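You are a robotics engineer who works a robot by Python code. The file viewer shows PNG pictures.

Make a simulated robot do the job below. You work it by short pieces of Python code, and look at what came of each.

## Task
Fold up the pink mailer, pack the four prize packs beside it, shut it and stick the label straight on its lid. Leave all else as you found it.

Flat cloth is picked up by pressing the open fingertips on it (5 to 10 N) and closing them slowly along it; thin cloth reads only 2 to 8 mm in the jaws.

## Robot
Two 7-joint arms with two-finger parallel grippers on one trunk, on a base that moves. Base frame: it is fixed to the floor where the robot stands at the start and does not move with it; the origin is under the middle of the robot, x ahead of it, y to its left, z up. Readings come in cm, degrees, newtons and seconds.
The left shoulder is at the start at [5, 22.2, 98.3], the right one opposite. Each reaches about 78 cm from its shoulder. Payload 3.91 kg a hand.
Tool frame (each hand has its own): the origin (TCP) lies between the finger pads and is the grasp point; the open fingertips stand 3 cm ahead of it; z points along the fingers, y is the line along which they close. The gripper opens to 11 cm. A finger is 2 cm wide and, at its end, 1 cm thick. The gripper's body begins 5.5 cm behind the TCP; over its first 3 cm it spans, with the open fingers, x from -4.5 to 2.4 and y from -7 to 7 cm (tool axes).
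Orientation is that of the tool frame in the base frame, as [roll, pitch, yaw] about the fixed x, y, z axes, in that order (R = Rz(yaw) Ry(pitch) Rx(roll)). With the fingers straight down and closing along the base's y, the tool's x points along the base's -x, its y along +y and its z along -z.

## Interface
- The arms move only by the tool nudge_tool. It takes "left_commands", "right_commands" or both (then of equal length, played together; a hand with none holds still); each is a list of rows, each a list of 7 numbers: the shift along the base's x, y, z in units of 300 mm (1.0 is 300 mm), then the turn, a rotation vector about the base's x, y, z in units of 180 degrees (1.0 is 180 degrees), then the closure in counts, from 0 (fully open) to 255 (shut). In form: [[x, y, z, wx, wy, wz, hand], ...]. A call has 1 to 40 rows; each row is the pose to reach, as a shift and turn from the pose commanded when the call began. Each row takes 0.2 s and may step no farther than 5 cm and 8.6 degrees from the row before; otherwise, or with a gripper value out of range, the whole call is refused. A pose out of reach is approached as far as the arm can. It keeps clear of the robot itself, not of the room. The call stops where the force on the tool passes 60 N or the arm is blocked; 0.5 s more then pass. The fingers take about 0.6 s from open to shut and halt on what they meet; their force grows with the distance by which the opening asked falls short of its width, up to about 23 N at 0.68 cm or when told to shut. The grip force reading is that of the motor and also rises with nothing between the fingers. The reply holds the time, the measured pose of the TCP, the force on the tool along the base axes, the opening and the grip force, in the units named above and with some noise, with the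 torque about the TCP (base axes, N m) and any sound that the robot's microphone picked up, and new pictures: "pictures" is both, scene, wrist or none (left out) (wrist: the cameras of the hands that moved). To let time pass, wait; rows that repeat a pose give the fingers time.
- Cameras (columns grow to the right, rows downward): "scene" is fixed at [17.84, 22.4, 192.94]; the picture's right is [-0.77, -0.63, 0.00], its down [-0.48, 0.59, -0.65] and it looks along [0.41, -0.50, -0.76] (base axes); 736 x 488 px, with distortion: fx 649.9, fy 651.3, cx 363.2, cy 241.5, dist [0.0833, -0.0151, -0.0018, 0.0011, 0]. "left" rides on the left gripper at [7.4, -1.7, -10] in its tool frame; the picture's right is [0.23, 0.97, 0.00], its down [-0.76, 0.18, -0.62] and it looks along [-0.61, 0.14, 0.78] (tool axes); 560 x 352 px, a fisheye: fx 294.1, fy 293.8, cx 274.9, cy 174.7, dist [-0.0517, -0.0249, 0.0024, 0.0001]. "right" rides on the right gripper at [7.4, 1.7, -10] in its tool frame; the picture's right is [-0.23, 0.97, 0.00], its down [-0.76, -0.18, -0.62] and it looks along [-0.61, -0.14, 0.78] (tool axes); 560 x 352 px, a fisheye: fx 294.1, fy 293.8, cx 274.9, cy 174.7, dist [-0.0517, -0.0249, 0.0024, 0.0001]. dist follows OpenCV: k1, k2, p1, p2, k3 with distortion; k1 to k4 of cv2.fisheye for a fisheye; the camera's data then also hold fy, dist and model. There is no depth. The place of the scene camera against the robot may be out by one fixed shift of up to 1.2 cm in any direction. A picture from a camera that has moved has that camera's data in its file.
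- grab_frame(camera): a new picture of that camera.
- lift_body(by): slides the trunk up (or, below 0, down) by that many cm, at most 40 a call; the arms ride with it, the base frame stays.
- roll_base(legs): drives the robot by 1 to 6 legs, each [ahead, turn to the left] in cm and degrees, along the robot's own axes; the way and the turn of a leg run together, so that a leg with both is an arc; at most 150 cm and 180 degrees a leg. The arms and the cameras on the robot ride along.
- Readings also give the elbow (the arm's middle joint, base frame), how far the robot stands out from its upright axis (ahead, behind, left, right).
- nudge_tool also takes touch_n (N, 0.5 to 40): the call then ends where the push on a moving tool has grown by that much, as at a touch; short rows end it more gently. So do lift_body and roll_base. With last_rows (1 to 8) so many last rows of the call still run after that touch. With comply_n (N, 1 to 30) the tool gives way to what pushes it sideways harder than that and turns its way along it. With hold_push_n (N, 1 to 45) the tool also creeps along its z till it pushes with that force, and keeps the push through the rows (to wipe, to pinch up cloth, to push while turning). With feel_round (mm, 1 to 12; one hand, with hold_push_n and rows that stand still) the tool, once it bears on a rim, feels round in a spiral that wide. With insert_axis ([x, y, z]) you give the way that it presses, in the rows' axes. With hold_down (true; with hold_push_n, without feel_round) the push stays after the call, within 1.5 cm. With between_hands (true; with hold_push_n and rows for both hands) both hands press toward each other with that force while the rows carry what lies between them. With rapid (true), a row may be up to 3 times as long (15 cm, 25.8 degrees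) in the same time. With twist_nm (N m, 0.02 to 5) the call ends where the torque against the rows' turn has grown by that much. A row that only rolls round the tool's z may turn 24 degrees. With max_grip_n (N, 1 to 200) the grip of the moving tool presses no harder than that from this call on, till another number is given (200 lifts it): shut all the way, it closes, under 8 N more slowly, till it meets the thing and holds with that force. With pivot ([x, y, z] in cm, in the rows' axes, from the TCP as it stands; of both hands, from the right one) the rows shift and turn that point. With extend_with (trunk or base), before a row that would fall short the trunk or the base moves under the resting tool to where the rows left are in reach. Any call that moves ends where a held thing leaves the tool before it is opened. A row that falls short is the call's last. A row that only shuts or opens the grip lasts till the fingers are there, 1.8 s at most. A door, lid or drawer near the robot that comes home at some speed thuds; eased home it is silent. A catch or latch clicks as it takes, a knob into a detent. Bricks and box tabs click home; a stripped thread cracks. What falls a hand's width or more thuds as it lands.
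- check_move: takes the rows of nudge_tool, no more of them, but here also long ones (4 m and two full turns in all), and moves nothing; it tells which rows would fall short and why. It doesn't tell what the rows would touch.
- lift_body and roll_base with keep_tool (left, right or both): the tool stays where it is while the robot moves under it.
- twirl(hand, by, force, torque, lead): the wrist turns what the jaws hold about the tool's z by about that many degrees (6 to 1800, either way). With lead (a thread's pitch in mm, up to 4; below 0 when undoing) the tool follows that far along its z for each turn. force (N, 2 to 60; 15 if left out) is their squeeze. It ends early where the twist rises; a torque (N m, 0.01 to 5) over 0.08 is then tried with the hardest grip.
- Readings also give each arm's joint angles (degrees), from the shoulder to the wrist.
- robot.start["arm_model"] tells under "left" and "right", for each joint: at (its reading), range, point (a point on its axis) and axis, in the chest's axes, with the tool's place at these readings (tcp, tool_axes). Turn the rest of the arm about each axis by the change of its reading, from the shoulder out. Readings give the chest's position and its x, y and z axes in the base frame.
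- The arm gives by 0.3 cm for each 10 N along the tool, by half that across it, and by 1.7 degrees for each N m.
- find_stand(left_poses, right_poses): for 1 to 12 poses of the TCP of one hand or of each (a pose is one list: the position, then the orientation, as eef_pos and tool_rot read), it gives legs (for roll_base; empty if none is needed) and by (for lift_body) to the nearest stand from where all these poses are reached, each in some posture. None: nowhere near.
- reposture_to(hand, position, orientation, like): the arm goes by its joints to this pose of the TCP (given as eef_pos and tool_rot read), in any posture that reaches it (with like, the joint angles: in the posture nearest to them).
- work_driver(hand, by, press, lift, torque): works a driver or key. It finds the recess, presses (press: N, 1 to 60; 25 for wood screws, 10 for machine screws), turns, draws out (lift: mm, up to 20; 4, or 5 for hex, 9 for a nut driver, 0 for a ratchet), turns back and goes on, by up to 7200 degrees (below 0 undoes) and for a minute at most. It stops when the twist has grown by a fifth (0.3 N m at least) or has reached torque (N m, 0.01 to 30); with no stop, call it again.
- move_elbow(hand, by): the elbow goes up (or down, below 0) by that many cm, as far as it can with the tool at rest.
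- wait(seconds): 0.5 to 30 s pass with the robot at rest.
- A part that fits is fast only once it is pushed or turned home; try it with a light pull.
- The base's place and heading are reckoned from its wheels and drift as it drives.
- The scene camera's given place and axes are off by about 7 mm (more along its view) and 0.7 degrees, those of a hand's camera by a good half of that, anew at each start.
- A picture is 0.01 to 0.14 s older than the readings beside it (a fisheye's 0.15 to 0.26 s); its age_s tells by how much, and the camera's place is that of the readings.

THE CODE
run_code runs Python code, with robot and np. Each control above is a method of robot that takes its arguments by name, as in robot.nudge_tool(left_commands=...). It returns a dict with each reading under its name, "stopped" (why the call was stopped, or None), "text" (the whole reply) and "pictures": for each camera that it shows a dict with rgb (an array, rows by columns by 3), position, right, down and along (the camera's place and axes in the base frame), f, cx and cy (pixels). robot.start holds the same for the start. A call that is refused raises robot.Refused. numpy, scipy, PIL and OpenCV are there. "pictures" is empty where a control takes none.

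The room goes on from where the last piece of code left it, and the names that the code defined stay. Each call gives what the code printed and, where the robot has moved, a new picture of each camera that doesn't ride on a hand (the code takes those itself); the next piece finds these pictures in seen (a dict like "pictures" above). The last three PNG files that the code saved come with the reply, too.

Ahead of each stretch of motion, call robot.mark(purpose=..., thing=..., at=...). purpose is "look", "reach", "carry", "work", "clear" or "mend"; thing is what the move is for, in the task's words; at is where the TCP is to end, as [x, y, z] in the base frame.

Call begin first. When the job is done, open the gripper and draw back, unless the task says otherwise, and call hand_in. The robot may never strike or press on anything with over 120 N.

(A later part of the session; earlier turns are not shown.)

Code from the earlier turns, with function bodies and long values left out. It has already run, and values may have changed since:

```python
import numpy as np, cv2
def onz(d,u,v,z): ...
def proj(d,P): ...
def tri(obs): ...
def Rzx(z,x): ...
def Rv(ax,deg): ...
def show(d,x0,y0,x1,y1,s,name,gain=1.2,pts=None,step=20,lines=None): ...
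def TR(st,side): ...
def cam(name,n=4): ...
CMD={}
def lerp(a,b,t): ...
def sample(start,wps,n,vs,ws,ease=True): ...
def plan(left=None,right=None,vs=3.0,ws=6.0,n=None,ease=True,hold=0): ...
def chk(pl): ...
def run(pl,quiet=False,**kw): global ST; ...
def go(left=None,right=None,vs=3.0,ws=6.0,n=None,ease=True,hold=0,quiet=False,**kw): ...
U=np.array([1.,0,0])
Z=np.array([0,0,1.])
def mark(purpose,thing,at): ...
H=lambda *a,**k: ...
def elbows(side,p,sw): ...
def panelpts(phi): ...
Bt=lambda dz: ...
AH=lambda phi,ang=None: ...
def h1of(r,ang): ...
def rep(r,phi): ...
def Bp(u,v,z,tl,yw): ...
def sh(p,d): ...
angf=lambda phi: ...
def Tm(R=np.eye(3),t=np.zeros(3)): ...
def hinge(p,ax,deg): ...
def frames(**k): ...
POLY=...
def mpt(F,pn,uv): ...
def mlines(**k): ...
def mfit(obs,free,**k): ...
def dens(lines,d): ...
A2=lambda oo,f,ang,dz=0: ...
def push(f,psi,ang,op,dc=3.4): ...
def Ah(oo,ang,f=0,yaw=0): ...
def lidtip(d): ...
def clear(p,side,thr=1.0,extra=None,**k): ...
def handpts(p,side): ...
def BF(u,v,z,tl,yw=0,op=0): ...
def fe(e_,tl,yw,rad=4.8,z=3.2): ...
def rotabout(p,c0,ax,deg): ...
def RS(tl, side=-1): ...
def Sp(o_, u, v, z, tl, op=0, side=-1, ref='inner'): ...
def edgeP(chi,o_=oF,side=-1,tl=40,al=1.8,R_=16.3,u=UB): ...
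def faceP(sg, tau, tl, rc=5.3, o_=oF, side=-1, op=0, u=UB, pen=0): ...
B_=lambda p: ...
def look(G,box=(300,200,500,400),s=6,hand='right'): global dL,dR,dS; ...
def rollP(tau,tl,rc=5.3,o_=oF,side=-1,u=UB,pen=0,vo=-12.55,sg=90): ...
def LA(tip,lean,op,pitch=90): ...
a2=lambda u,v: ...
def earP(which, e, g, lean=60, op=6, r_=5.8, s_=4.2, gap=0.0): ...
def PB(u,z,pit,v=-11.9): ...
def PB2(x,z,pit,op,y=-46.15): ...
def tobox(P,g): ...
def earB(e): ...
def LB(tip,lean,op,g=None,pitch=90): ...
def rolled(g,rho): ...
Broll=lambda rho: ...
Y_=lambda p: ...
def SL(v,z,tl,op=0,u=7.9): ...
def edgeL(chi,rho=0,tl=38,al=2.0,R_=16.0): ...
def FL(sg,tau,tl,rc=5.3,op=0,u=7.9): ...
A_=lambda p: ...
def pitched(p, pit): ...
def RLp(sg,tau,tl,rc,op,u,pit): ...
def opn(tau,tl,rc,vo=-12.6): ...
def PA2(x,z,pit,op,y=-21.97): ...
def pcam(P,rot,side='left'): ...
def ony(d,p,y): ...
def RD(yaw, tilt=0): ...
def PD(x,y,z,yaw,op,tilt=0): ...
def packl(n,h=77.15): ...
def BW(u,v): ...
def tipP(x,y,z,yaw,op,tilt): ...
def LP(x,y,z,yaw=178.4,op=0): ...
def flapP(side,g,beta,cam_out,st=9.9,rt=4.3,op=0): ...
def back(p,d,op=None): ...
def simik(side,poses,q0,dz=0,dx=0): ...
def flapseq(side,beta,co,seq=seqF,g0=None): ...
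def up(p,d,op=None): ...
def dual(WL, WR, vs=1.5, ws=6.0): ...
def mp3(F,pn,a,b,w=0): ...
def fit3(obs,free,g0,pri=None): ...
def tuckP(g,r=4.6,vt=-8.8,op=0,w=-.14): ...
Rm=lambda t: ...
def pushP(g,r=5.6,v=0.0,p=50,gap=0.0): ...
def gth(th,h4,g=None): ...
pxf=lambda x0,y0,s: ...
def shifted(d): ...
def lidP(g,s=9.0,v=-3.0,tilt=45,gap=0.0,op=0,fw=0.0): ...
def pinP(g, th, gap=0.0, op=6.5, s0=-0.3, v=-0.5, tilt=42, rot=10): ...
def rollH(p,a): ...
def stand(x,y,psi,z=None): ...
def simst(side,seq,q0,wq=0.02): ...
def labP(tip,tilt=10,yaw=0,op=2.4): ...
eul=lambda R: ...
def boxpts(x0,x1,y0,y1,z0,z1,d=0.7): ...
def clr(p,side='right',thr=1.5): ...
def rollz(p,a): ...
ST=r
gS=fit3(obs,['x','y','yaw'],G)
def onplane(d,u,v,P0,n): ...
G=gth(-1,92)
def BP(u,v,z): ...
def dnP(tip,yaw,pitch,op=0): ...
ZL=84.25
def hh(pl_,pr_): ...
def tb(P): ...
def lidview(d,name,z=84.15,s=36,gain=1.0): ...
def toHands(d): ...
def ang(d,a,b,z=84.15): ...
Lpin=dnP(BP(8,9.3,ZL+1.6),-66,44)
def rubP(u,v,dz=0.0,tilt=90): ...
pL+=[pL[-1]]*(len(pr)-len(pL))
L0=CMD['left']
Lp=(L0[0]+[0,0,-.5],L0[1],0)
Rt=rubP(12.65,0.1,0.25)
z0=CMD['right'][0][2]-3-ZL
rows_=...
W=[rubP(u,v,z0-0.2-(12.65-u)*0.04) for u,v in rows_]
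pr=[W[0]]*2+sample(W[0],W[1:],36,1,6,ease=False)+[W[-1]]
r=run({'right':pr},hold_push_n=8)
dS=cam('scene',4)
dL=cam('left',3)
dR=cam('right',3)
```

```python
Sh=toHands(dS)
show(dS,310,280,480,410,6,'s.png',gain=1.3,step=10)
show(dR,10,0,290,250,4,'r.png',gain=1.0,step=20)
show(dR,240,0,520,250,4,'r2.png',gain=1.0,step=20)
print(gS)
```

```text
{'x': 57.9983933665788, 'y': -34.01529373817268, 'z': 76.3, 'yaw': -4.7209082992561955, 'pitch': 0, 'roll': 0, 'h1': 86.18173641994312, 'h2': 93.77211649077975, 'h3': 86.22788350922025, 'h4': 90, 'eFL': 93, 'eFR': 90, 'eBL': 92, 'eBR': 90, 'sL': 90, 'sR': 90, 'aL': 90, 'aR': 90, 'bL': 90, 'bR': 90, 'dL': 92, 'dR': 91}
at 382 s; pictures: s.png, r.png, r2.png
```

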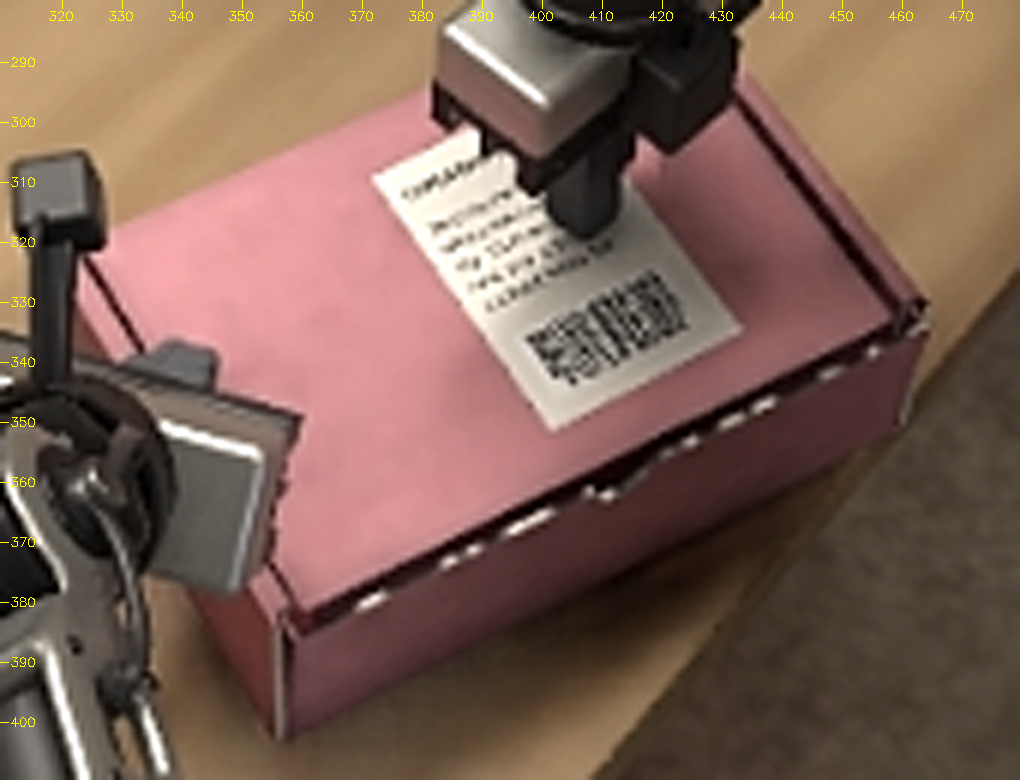

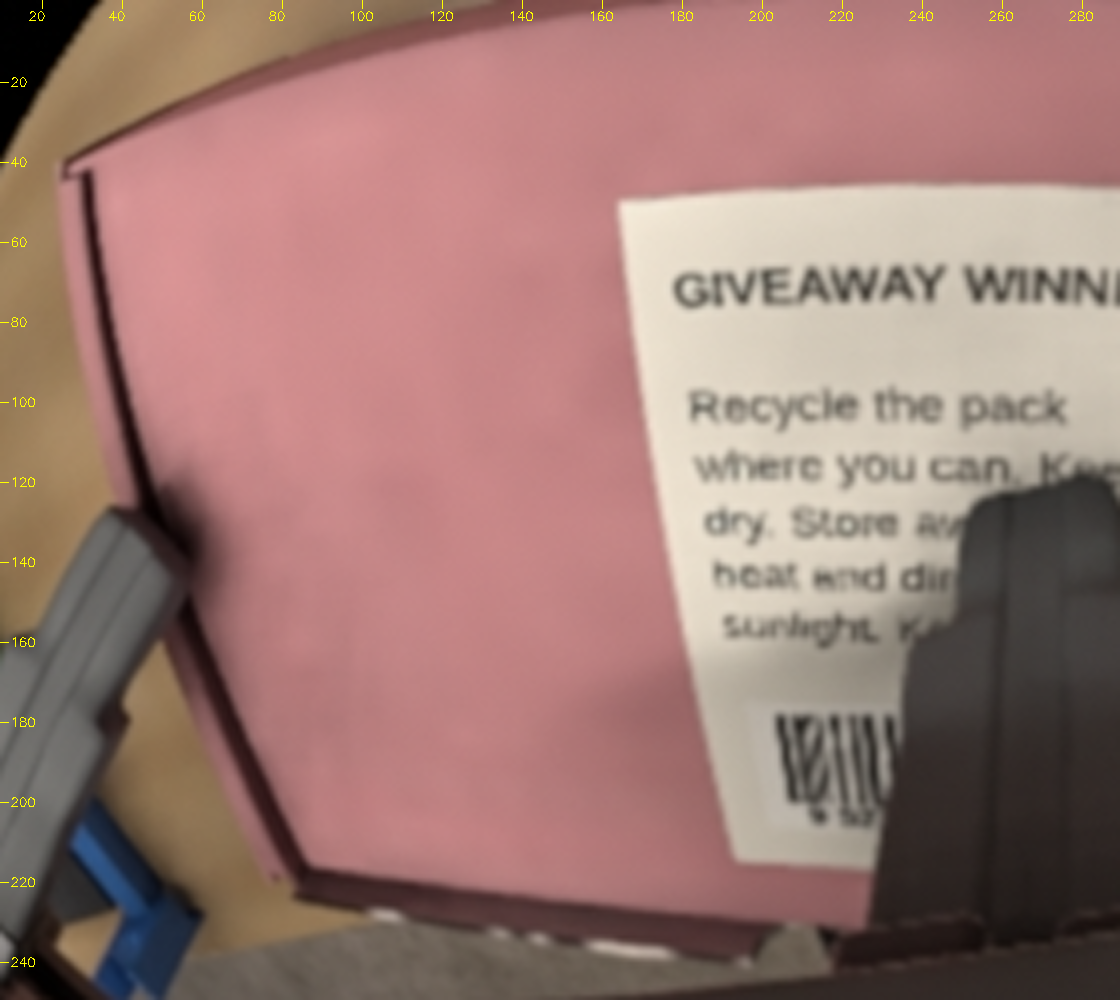

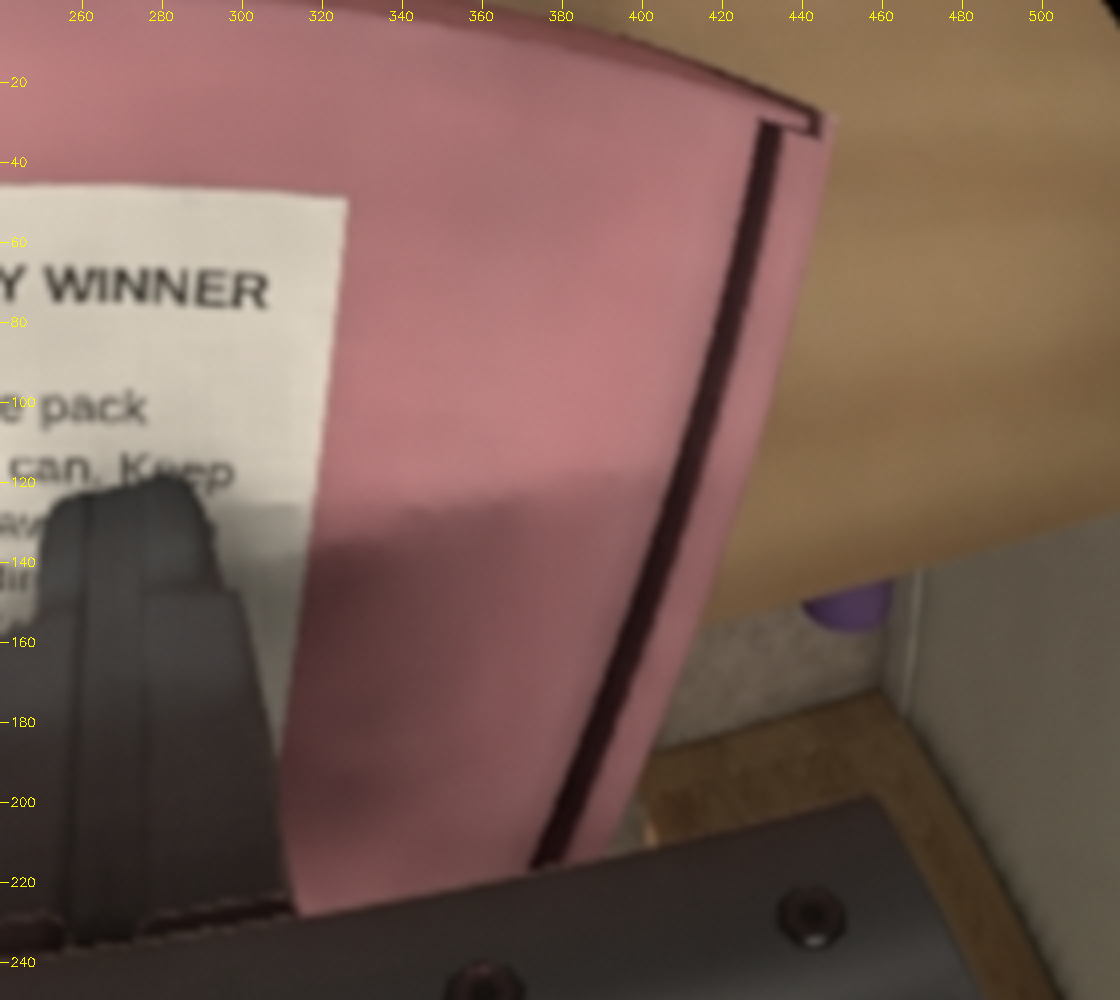

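```python
G_old=dict(G)
p1=pxf(10,0,4);p2=pxf(240,0,4);ps=pxf(310,280,6)
obs=[(dR,'base',(16.3,12.4,7.85),p1(60,163)),(dR,'base',(16.3,-12.4,7.85),p2(836,115)),(dR,'base',(0.3,12.4,7.85),p1(272,884)),
     (Sh,'base',(0.0,12.4,-0.2),ps(282,742)),(Sh,'base',(0.0,-12.4,-0.2),ps(903,428))]
Gn=fit3(obs,['x','y','yaw'],G)
Gr=fit3(obs[:3],['x','y','yaw'],G)
Gs=fit3(obs[3:],['x','y','yaw'],G)
G.update({k:Gn[k] for k in('x','y','yaw')})
for nm,px in (('far-left',p1(618,201)),('far-right',p2(348,199)),('near-left',p1(735,861))):
    print(nm,tb(onz(dR,*px,84.1)))
for nm,px in (('far-left',ps(371,176)),('near-left',ps(556,432)),('near-right',ps(744,327))):
    print('scene',nm,tb(onz(Sh,*px,84.0)))
for s in('left','right'):
    P,R=TR(ST,s);print(s,P.round(2),'tip',tb(P+3*R[:,2]),(P+3*R[:,2]).round(2),ST[s+'_wrist_force'])
print('front right corner',BP(0,-12.4,76),'table edge',onz(Sh,*ps(868,456),76),onz(Sh,*ps(590,778),76))
lidview(dR,'r.png',z=84.1)
```

```text
{'x': 54.14, 'y': -32.34, 'yaw': -19.33} res cm [-0.38, -0.09, 0.27, -0.23, -0.28, 0.06, 0.1, 0.11, 0.27, 0.13, -0.0, 0.0, -0.0]
{'x': 53.95, 'y': -32.36, 'yaw': -19.46} res cm [-0.31, 0.01, 0.33, -0.01, -0.17, 0.18, -0.0, 0.0, -0.0]
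{'x': 54.36, 'y': -32.33, 'yaw': -19.06} res cm [-0.05, 0.03, 0.05, -0.04, -0.0, 0.0, -0.0]
far-left [13.41  1.28  7.8 ]
far-right [13.57 -6.12  7.8 ]
near-left [2.65 0.92 7.8 ]
scene far-left [13.62  1.61  7.7 ]
scene near-left [1.87 1.27 7.7 ]
scene near-right [ 2.33 -6.3   7.7 ]
left [ 65.68 -22.98  86.78] tip [ 9.3  11.05  8.44] [ 66.57 -24.99  84.74] [-1.3, -2.7, 4.8]
right [ 61.15 -38.9   87.11] tip [ 8.78 -3.82  7.81] [ 61.16 -38.85  84.11] [0.2, 7.0, 6.2]
front right corner [ 50.0389362  -44.04151918  76.        ] table edge [ 50.58062583 -42.31862838  76.        ] [ 50.09560178 -26.499503    76.        ]
at 382 s; pictures: r.png
```

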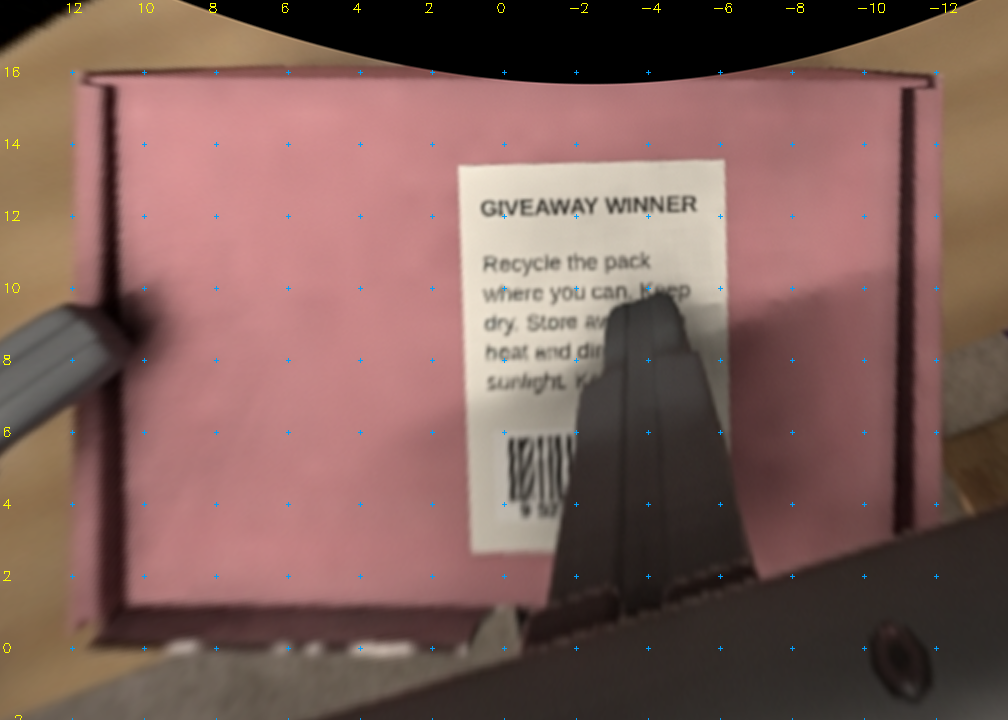

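```python
Pl,Rl=TR(ST,'left'); piv=Pl+3*Rl[:,2]-1.0*Rl[:,0]; print('pivot',piv.round(2),tb(piv))
Pr,Rr=TR(ST,'right')
def arcP(a,dz=-0.25):
    Q=Rv(Z,a); P=np.r_[(piv+Q@(Pr-piv))[:2],Pr[2]+dz]
    return (P,Q@rubP(0,0)[1]@np.eye(3) if False else Q@Rr,0)
wps=[arcP(a) for a in np.linspace(2,17,6)]
pl=plan(right=wps,n=8)
chk(pl)
print([hh(CMD['left'],p) for p in pl['right'][::2]])
```

```text
pivot [ 66.3  -24.36  84.01] [ 8.84 11.55  7.71]
every row is in reach
[9.6, 10.1, 10.6, 10.6]
at 382 s; pictures: scene
```

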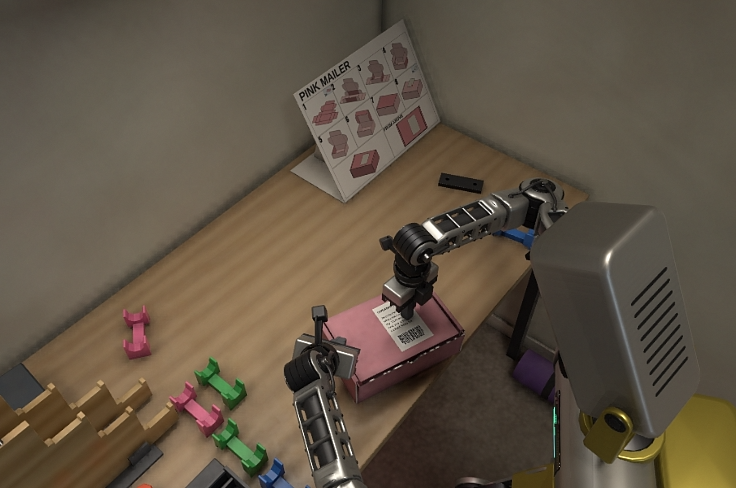

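```python
mark('mend','pink mailer',wps[-1][0])
r=run(pl)
dS=cam('scene',4); dR=cam('right',3); dL=cam('left',3)
show(dS,300,260,480,410,5,'s.png',gain=1.3,step=10)
show(dR,0,0,560,352,2,'r.png',gain=1.0,step=40)
```

```text
t 383.6 stopped: None
  left pos [65.69, -22.95, 86.72] rot [-179.2, -47.2, -66.7] F [-0.4, -0.8, 5.6] T [-0.08, -0.05, 0.0] open 0.02 grip 0.7 
     q [73.3, -4.0, -78.3, 58.4, -79.9, 54.8, -45.4] elbow [34.39, 2.8, 99.73]
  right pos [65.42, -40.01, 86.96] rot [-179.7, 0.0, 13.9] F [-3.3, -1.2, 7.7] T [-0.1, 0.08, 0.0] open 0.01 grip 18.1 
     q [53.8, 70.5, -50.6, 111.1, -98.7, 98.4, 52.0] elbow [52.17, -65.49, 102.09]
  >> right joints allow a turn about the tool's z of: [120.0, -220.0]
  err right [-0.21 -0.24  0.1 ] [-0.6  0.1 -0. ]
at 384 s; pictures: scene, s.png, r.png
```

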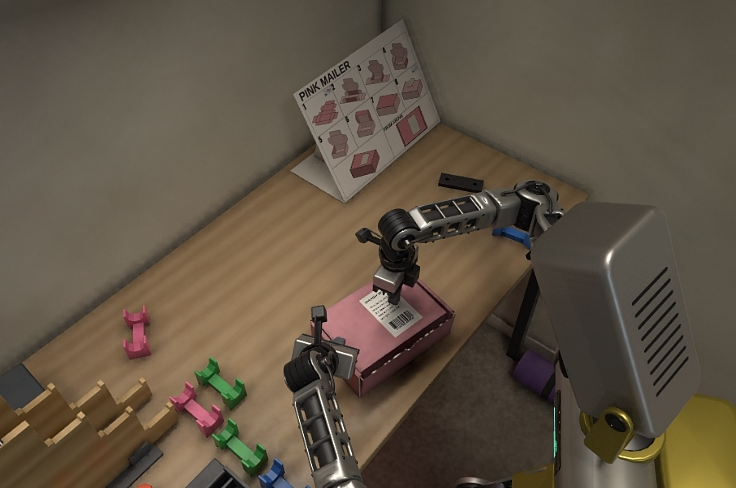

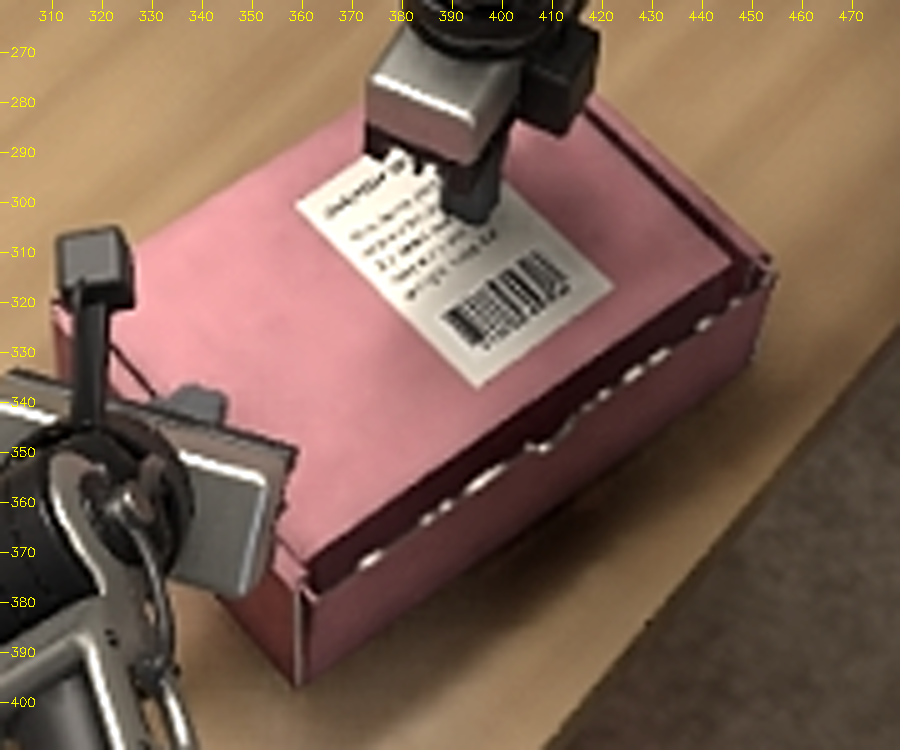

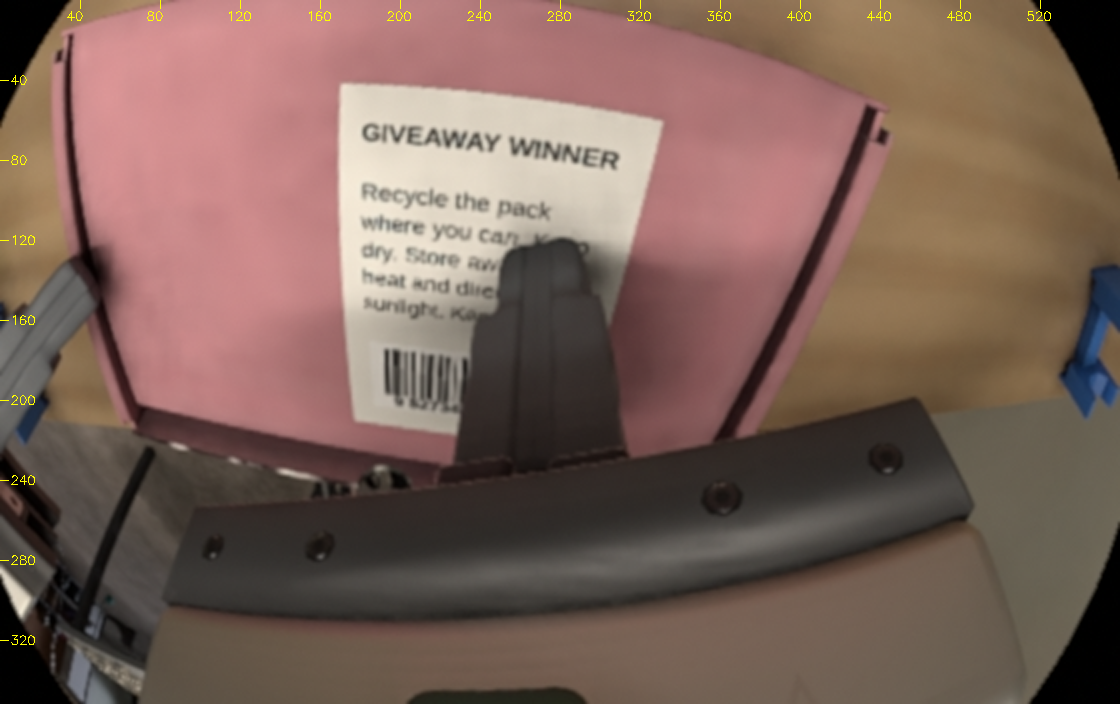

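```python
Gk=dict(G);G.update(G_old);Sh=toHands(dS);G.update(Gk)
ps=pxf(300,260,5)
obs=[(Sh,'base',(0.0,12.4,-0.2),ps(297,686)),(Sh,'base',(0.0,-12.4,-0.2),ps(752,362))]
Gs2=fit3(obs,['x','y','yaw'],G)
G.update({k:Gs2[k] for k in('x','y','yaw')});G['x']-=0.2
lidview(dR,'r.png',z=84.1)
lidview(Sh,'s.png',z=84.1,gain=1.2)
lidview(dL,'l.png',z=84.1,gain=1.0)
for s in('left','right'):
    P,R=TR(ST,s);print(s,P.round(2),'tip',tb(P+3*R[:,2]),(P+3*R[:,2]).round(2),ST[s+'_wrist_force'])
```

```text
{'x': 56.84, 'y': -34.18, 'yaw': -9.94} res cm [-0.03, 0.03, 0.03, -0.04, 0.0, -0.0, 0.0]
left [ 65.69 -22.95  86.72] tip [ 8.22 10.8   8.38] [ 66.6  -24.95  84.68] [-0.4, -0.8, 5.6]
right [ 65.42 -40.01  86.96] tip [ 9.65 -4.21  7.66] [ 65.42 -39.99  83.96] [-3.3, -1.2, 7.7]
at 384 s; pictures: r.png, s.png, l.png
```

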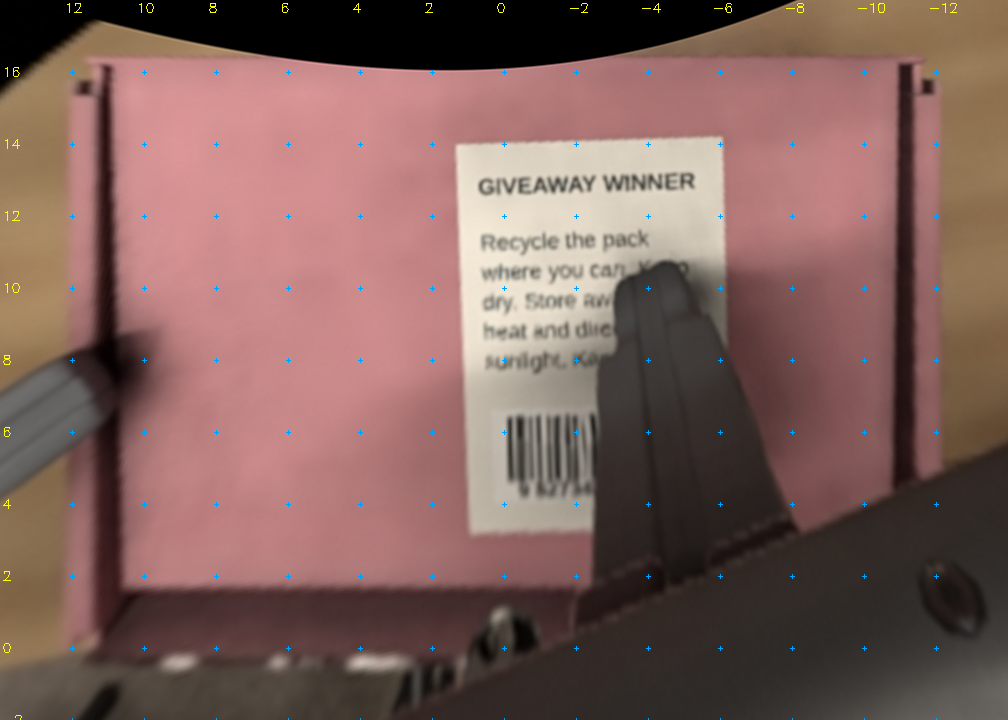

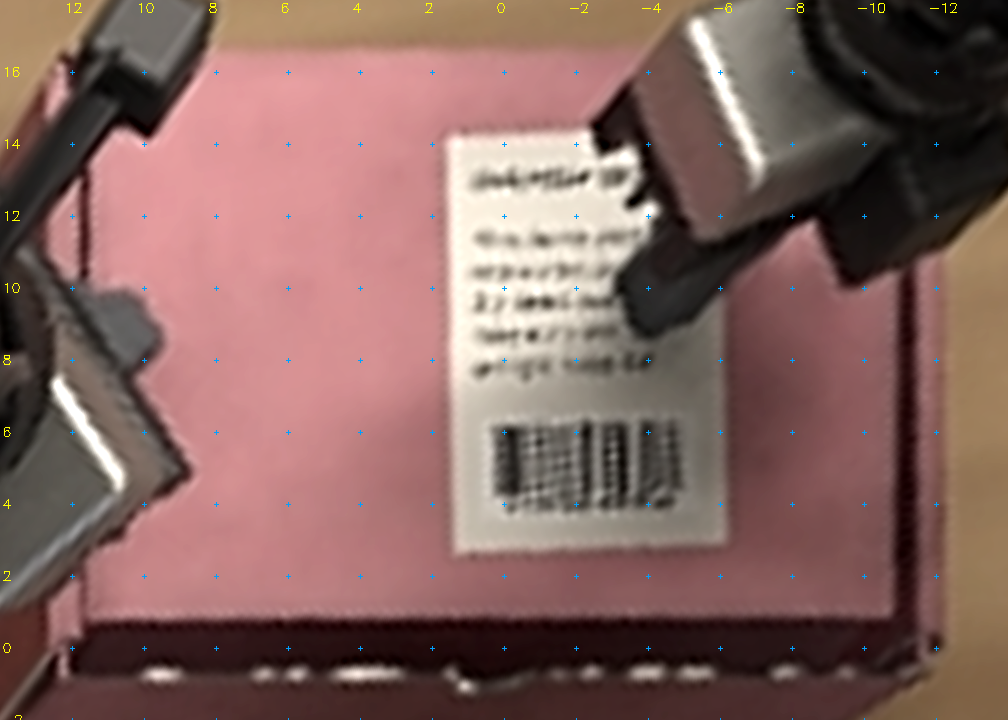

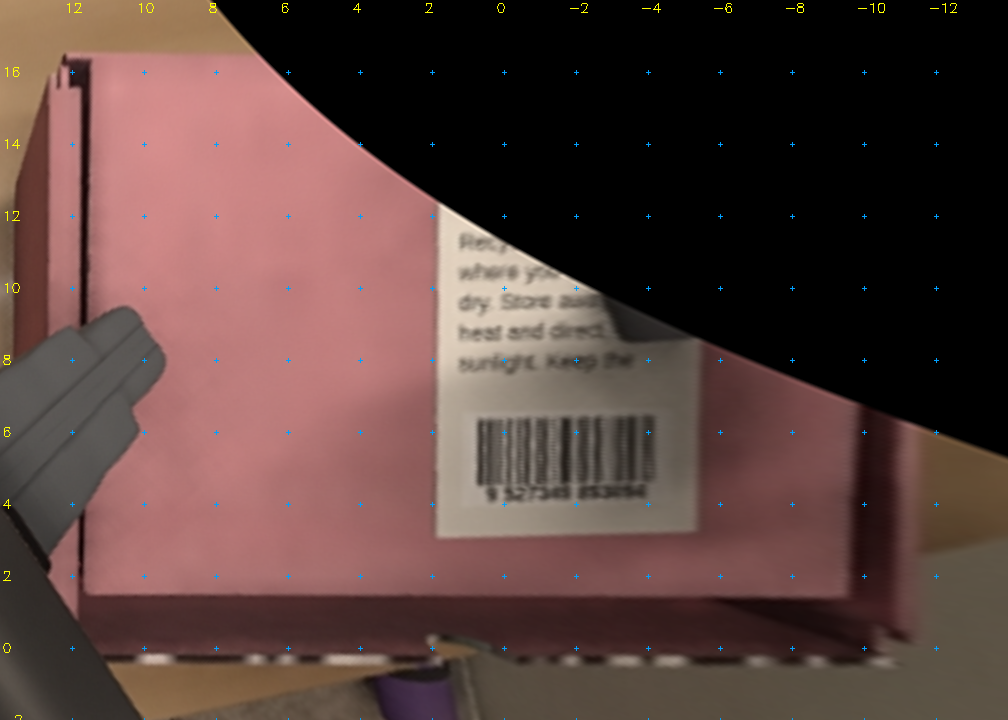

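```python
for k,v in POLY.items(): print(k,v)
p=pxf(0,0,2)
# label corners by triangulation from right and scene cameras
def unlid(j,i,z=84.1): return BP(18-i/36,14-j/36,z)
for nm,a,b,c in (('near-left',(470,534),(453,553),(437,537)),('far-left',(456,144),(446,134),None),('near-right',None,(729,541),(697,531))):
    o=[]
    if a: o.append((dR,*proj(dR,unlid(*a))[0]))
    if b: o.append((Sh,*proj(Sh,unlid(*b))[0]))
    if c: o.append((dL,*proj(dL,unlid(*c))[0]))
    P,res=tri(o);print(nm,tb(P),P[2],res)
```

```text
base [(0.1, -12.2), (0.1, 12.2), (16.1, 12.2), (16.1, -12.2)]
front [(0.1, -12.1), (-7.6, -12.1), (-7.6, 12.1), (0.1, 12.1)]
back [(16.1, -12.1), (23.9, -12.1), (23.9, 12.1), (16.1, 12.1)]
lid [(23.9, -11.4), (39.3, -11.4), (39.3, 11.4), (23.9, 11.4)]
tuck [(39.3, -11), (45, -10.7), (46.3, -9.3), (46.3, 9.3), (45, 10.7), (39.3, 11)]
eFL [(-0.4, 12.1), (-0.4, 19.45), (-5.85, 19.45), (-7.1, 17), (-7.3, 12.1)]
eBL [(16.5, 12.1), (16.5, 19.45), (22, 19.45), (23.2, 17), (23.4, 12.1)]
outL [(0.05, 12.3), (0.05, 20.15), (16.1, 20.15), (16.1, 12.3)]
inL [(0.7, 20.7), (0.7, 28.35), (15.4, 28.35), (15.4, 20.7)]
dL [(23.9, 11.4), (25.4, 14.4), (30.4, 18.1), (36.3, 18), (38.4, 11.4)]
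eFR [(-0.4, -12.1), (-0.4, -19.45), (-5.85, -19.45), (-7.1, -17), (-7.3, -12.1)]
eBR [(16.5, -12.1), (16.5, -19.45), (22, -19.45), (23.2, -17), (23.4, -12.1)]
outR [(0.05, -12.3), (0.05, -20.15), (16.1, -20.15), (16.1, -12.3)]
inR [(0.7, -20.7), (0.7, -28.35), (15.4, -28.35), (15.4, -20.7)]
dR [(23.9, -11.4), (25.4, -14.4), (30.4, -18.1), (36.3, -18), (38.4, -11.4)]
near-left [2.83 1.17 7.3 ] 83.6 [0.19, 0.05, 0.16]
far-left [14.13  1.48  7.81] 84.11 [0.2, 0.2]
near-right [ 3.15 -6.47  7.18] 83.48 [0.13, 0.13]
at 384 s; pictures: none, as the robot has not moved
```

```python
def prP(u,v,z,sl=2.5):
    Q=Rv(Z,G['yaw']);t=np.radians(sl);zz=Q@np.array([np.sin(t),0,-np.cos(t)]);xx=Q@np.array([np.cos(t),0,np.sin(t)])
    return (BP(u,v,z)-3*zz,Rzx(zz,xx),0)
zs=lambda u:84.05+0.042*(u-10)
Uv=Rv(Z,G['yaw'])@U
c=CMD['right']
home=(c[0]-0.95*Uv+[0,0,0.05],c[1],0)
h1=up(home,0.9)
tgt=prP(12.7,-5.35,zs(12.7)-0.22)
h2=up(tgt,1.0)
rows=[lerp(c,home,.5),home,home,h1]+[lerp(h1,h2,t) for t in(.25,.5,.75,1)]+[lerp(h2,tgt,.7),tgt]
cl=CMD['left'];lt=up(cl,-0.4)
rowsL=[cl,cl,cl]+[lerp(cl,lt,t) for t in(.25,.5,.75,1)]+[lt]*3
pl={'left':rowsL,'right':rows}
chk(pl)
print([hh(lt,p) for p in rows[::3]],[hh(lt,prP(u,.5,83.8)) for u in(6.8,5,3.2)])
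for u,v in((6.8,-5.4),(6.8,.5),(3.2,-5.4),(3.2,.5)):
    chk(plan(right=[prP(u,v,84)],n=8))
```

```text
every row is in reach
[10.8, 10.7, 12.1, 11.8] [4.7, 4.5, 4.5]
every row is in reach
every row is in reach
every row is in reach
every row is in reach
at 384 s; pictures: scene
```

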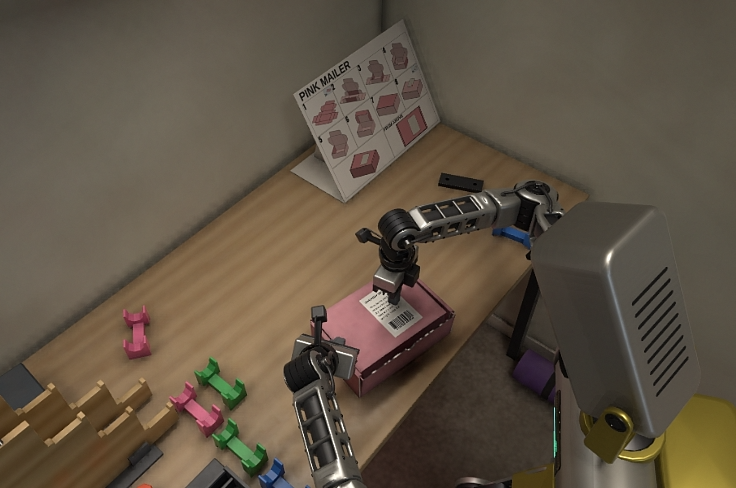

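```python
mark('work','label',tgt[0])
r=run(pl)
dR=cam('right',3);dL=cam('left',3)
lidview(dR,'r.png',z=84.1);lidview(dL,'l.png',z=84.1)
for s in('left','right'):
    P,R=TR(ST,s);print(s,P.round(2),'tip',tb(P+3*R[:,2]),(P+3*R[:,2]).round(2),ST[s+'_wrist_force'])
```

```text
t 385.7 stopped: None
  left pos [65.75, -22.79, 86.63] rot [-179.2, -47.3, -66.8] F [-1.5, -0.2, 8.9] T [-0.11, -0.07, -0.06] open 0.02 grip 1.4 
     q [73.0, -4.1, -78.3, 58.2, -79.8, 54.6, -45.9] elbow [34.28, 2.63, 99.21]
  right pos [68.04, -41.86, 87.08] rot [179.3, -2.5, -10.2] F [-0.7, -0.8, 6.0] T [-0.01, 0.09, 0.02] open 0.01 grip 18.2 
     q [53.5, 71.2, -49.5, 107.2, -101.6, 98.3, 71.0] elbow [52.16, -65.51, 102.14]
  >> left joints allow a turn about the tool's z of: [120.0, -220.0]
  >> right joints allow a turn about the tool's z of: [100.0, -240.0]
  err left [-0.03  0.    1.  ] [-0.8 -0.9 -0.1]
  err right [-0.05 -0.24  0.14] [-0.7  0.1 -0.3]
left [ 65.75 -22.79  86.63] tip [ 8.25 10.97  8.3 ] [ 66.66 -24.8   84.6 ] [-1.5, -0.2, 8.9]
right [ 68.04 -41.86  87.08] tip [12.69 -5.64  7.78] [ 68.16 -41.92  84.08] [-0.7, -0.8, 6.0]
at 386 s; pictures: scene, r.png, l.png
```

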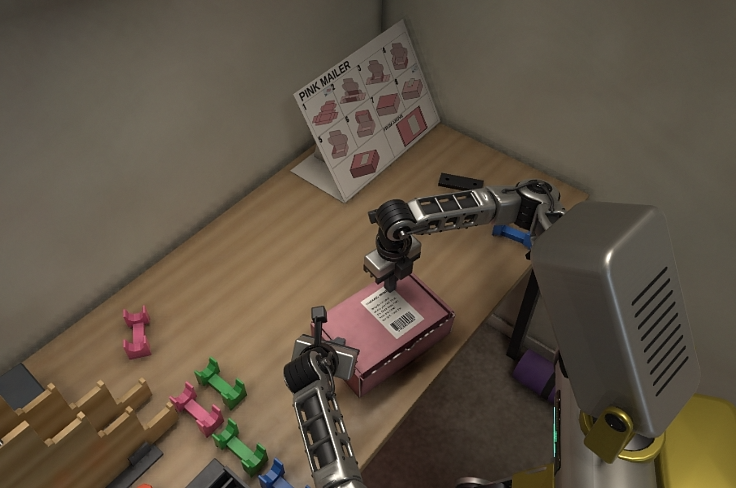

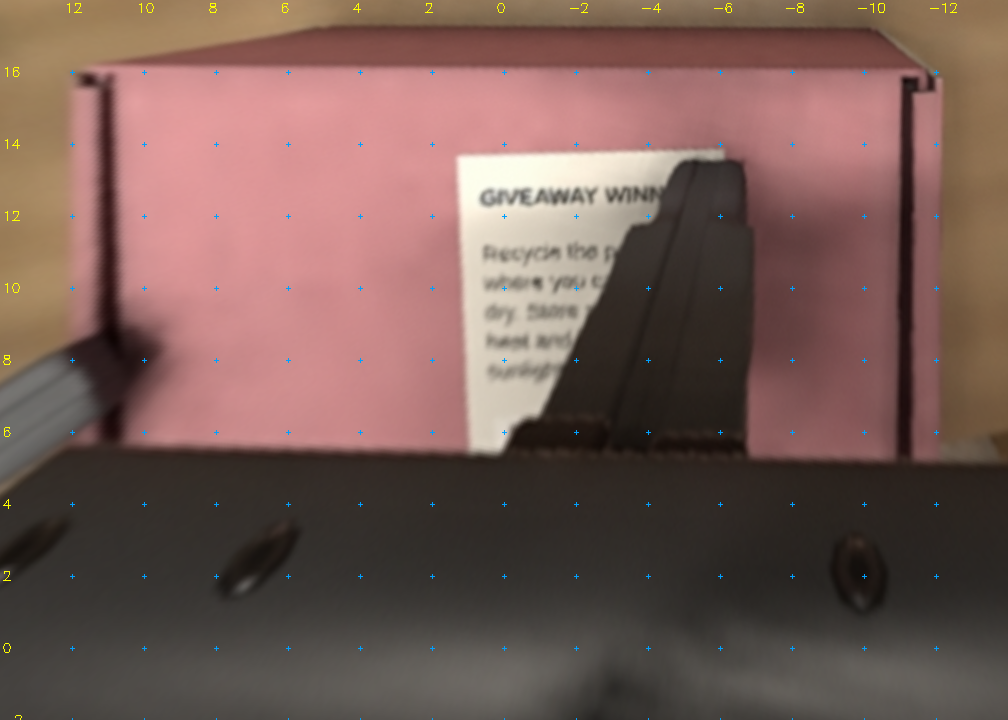

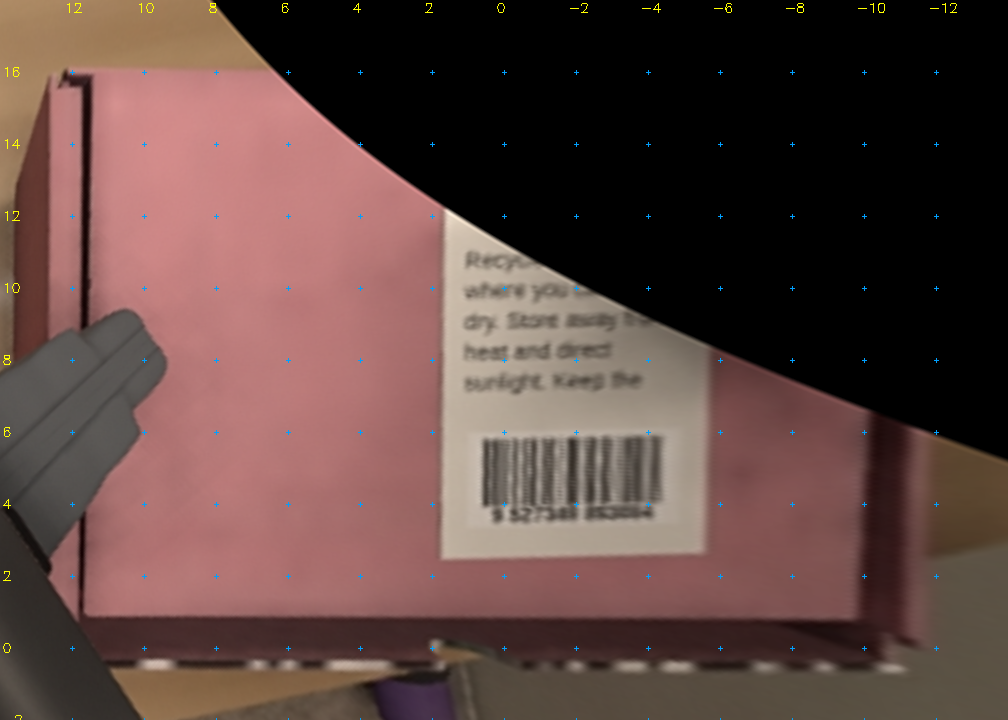

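```python
def hop(a,b,h=0.9,hold=1):
    return [up(lerp(a,b,.1),h),up(lerp(a,b,.85),h),up(b,.3),b]+[b]*hold
rows=[];a=CMD['right']
for u in(10.8,8.8,6.8):
    b=prP(u,-5.05,zs(u)-0.32);rows+=hop(a,b,hold=1 if u>7 else 0);a=b
cl=CMD['left'];lt=up(cl,-0.55)
rowsL=[lerp(cl,lt,min(1,(k+1)/6)) for k in range(len(rows))]
pl={'left':rowsL,'right':rows}
mark('work','label',b[0])
r=run(pl)
dR=cam('right',3);dL=cam('left',3)
lidview(dR,'r.png',z=84.0);lidview(dL,'l.png',z=84.0)
for s in('left','right'):
    P,R=TR(ST,s);print(s,P.round(2),'tip',tb(P+3*R[:,2]),(P+3*R[:,2]).round(2),ST[s+'_wrist_force'])
```

```text
t 388.7 stopped: None
  left pos [65.66, -22.84, 86.56] rot [-178.9, -47.7, -66.9] F [-4.8, -0.1, 16.2] T [-0.19, -0.07, -0.06] open 0.02 grip 0.6 
     q [72.6, -4.1, -78.0, 57.9, -79.5, 54.5, -46.7] elbow [34.1, 2.87, 99.03]
  right pos [62.16, -40.69, 86.86] rot [179.3, -2.8, -10.2] F [-0.2, -2.5, 8.9] T [-0.03, 0.09, 0.02] open 0.01 grip 18.0 
     q [50.3, 74.6, -49.3, 120.8, -100.1, 97.1, 82.0] elbow [50.8, -66.96, 102.77]
  >> left joints allow a turn about the tool's z of: [120.0, -260.0]
  >> right joints allow a turn about the tool's z of: [90.0, -250.0]
  err left [-0.12 -0.05  1.48] [-1.1 -1.2  0. ]
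  err right [-0.17 -0.39  0.27] [-0.7 -0.2 -0.3]
left [ 65.66 -22.84  86.56] tip [ 8.19 10.9   8.24] [ 66.58 -24.86  84.54] [-4.8, -0.1, 16.2]
right [ 62.16 -40.69  86.86] tip [ 6.71 -5.5   7.56] [ 62.3  -40.75  83.86] [-0.2, -2.5, 8.9]
at 389 s; pictures: scene, r.png, l.png
```

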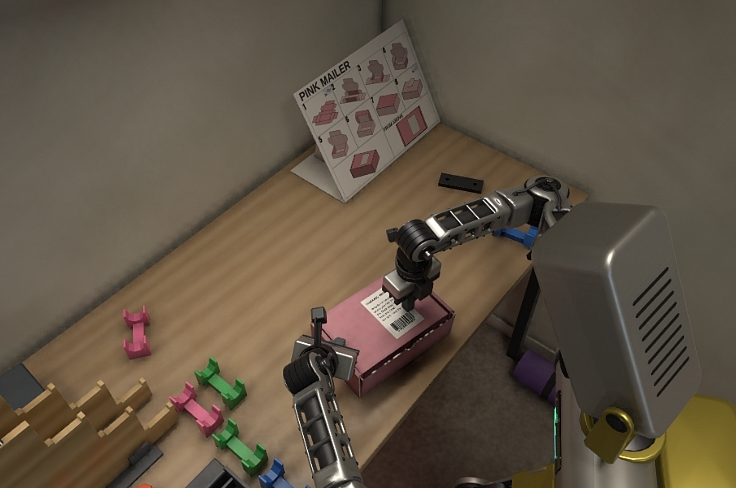

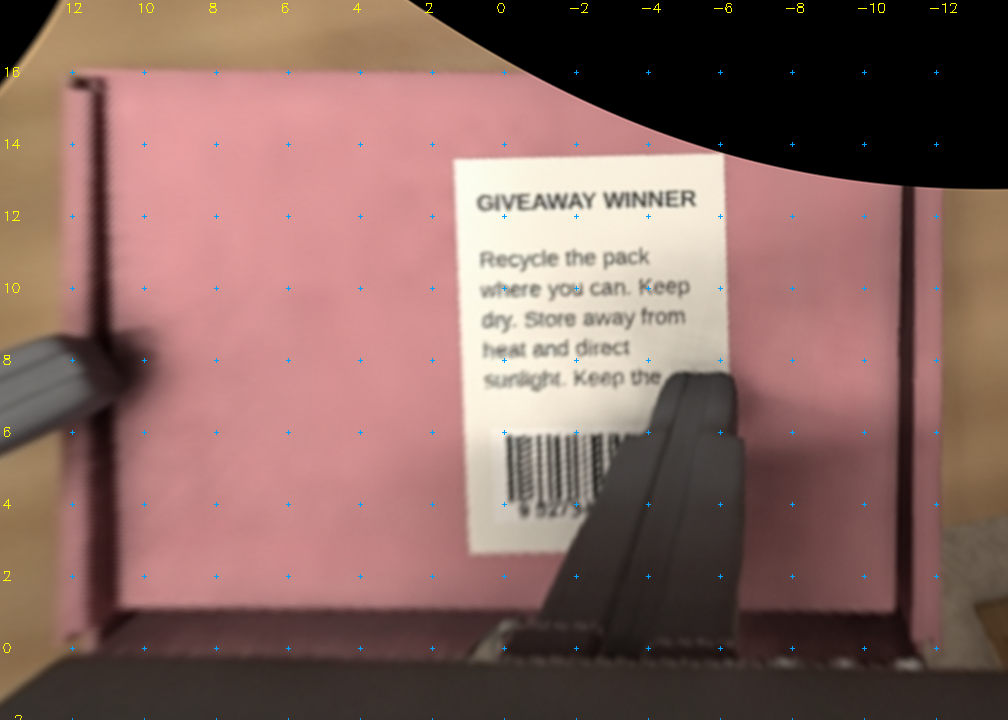

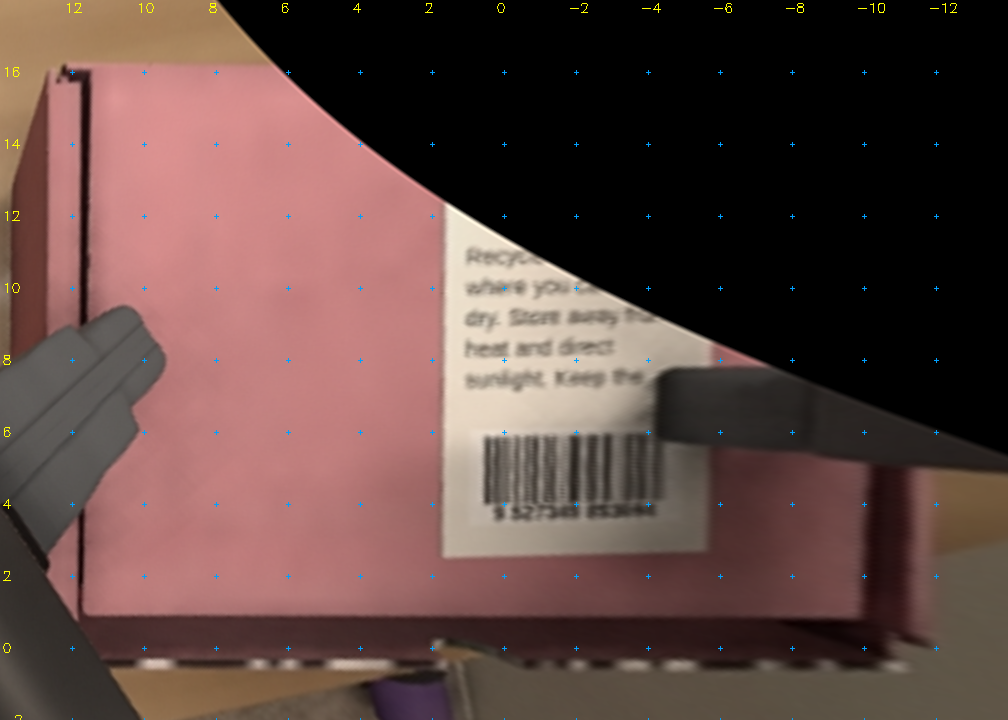

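```python
b=prP(6.8,1.05,zs(6.8)-0.27)
mark('work','label',b[0])
r=go(right=[b],n=7)
dR=cam('right',3);dL=cam('left',3)
lidview(dR,'r.png',z=84.0);lidview(dL,'l.png',z=84.0)
for s in('left','right'):
    P,R=TR(ST,s);print(s,P.round(2),'tip',tb(P+3*R[:,2]),(P+3*R[:,2]).round(2),ST[s+'_wrist_force'])
```

```text
t 390.5 stopped: None
  left pos [65.73, -22.98, 86.57] rot [-178.9, -47.8, -66.9] F [-1.1, 0.4, 16.2] T [-0.23, -0.11, -0.01] open 0.02 grip 1.2 
     q [72.6, -4.2, -78.0, 57.7, -79.6, 54.3, -46.7] elbow [34.05, 2.42, 99.27]
  right pos [63.36, -34.91, 86.89] rot [178.7, -2.7, -10.2] F [-1.4, -8.8, 9.5] T [-0.16, 0.11, 0.07] open 0.01 grip 18.0 
     q [55.5, 60.6, -51.6, 114.3, -104.6, 104.5, 86.3] elbow [54.35, -61.38, 99.83]
  >> right joints allow a turn about the tool's z of: [90.0, -260.0]
  err right [-0.03 -0.62  0.25] [-1.3  0.  -0.3]
left [ 65.73 -22.98  86.57] tip [ 8.28 10.77  8.26] [ 66.65 -25.    84.56] [-1.1, 0.4, 16.2]
right [ 63.36 -34.91  86.89] tip [6.89 0.37 7.59] [ 63.49 -35.    83.89] [-1.4, -8.8, 9.5]
at 390 s; pictures: scene, r.png, l.png
```

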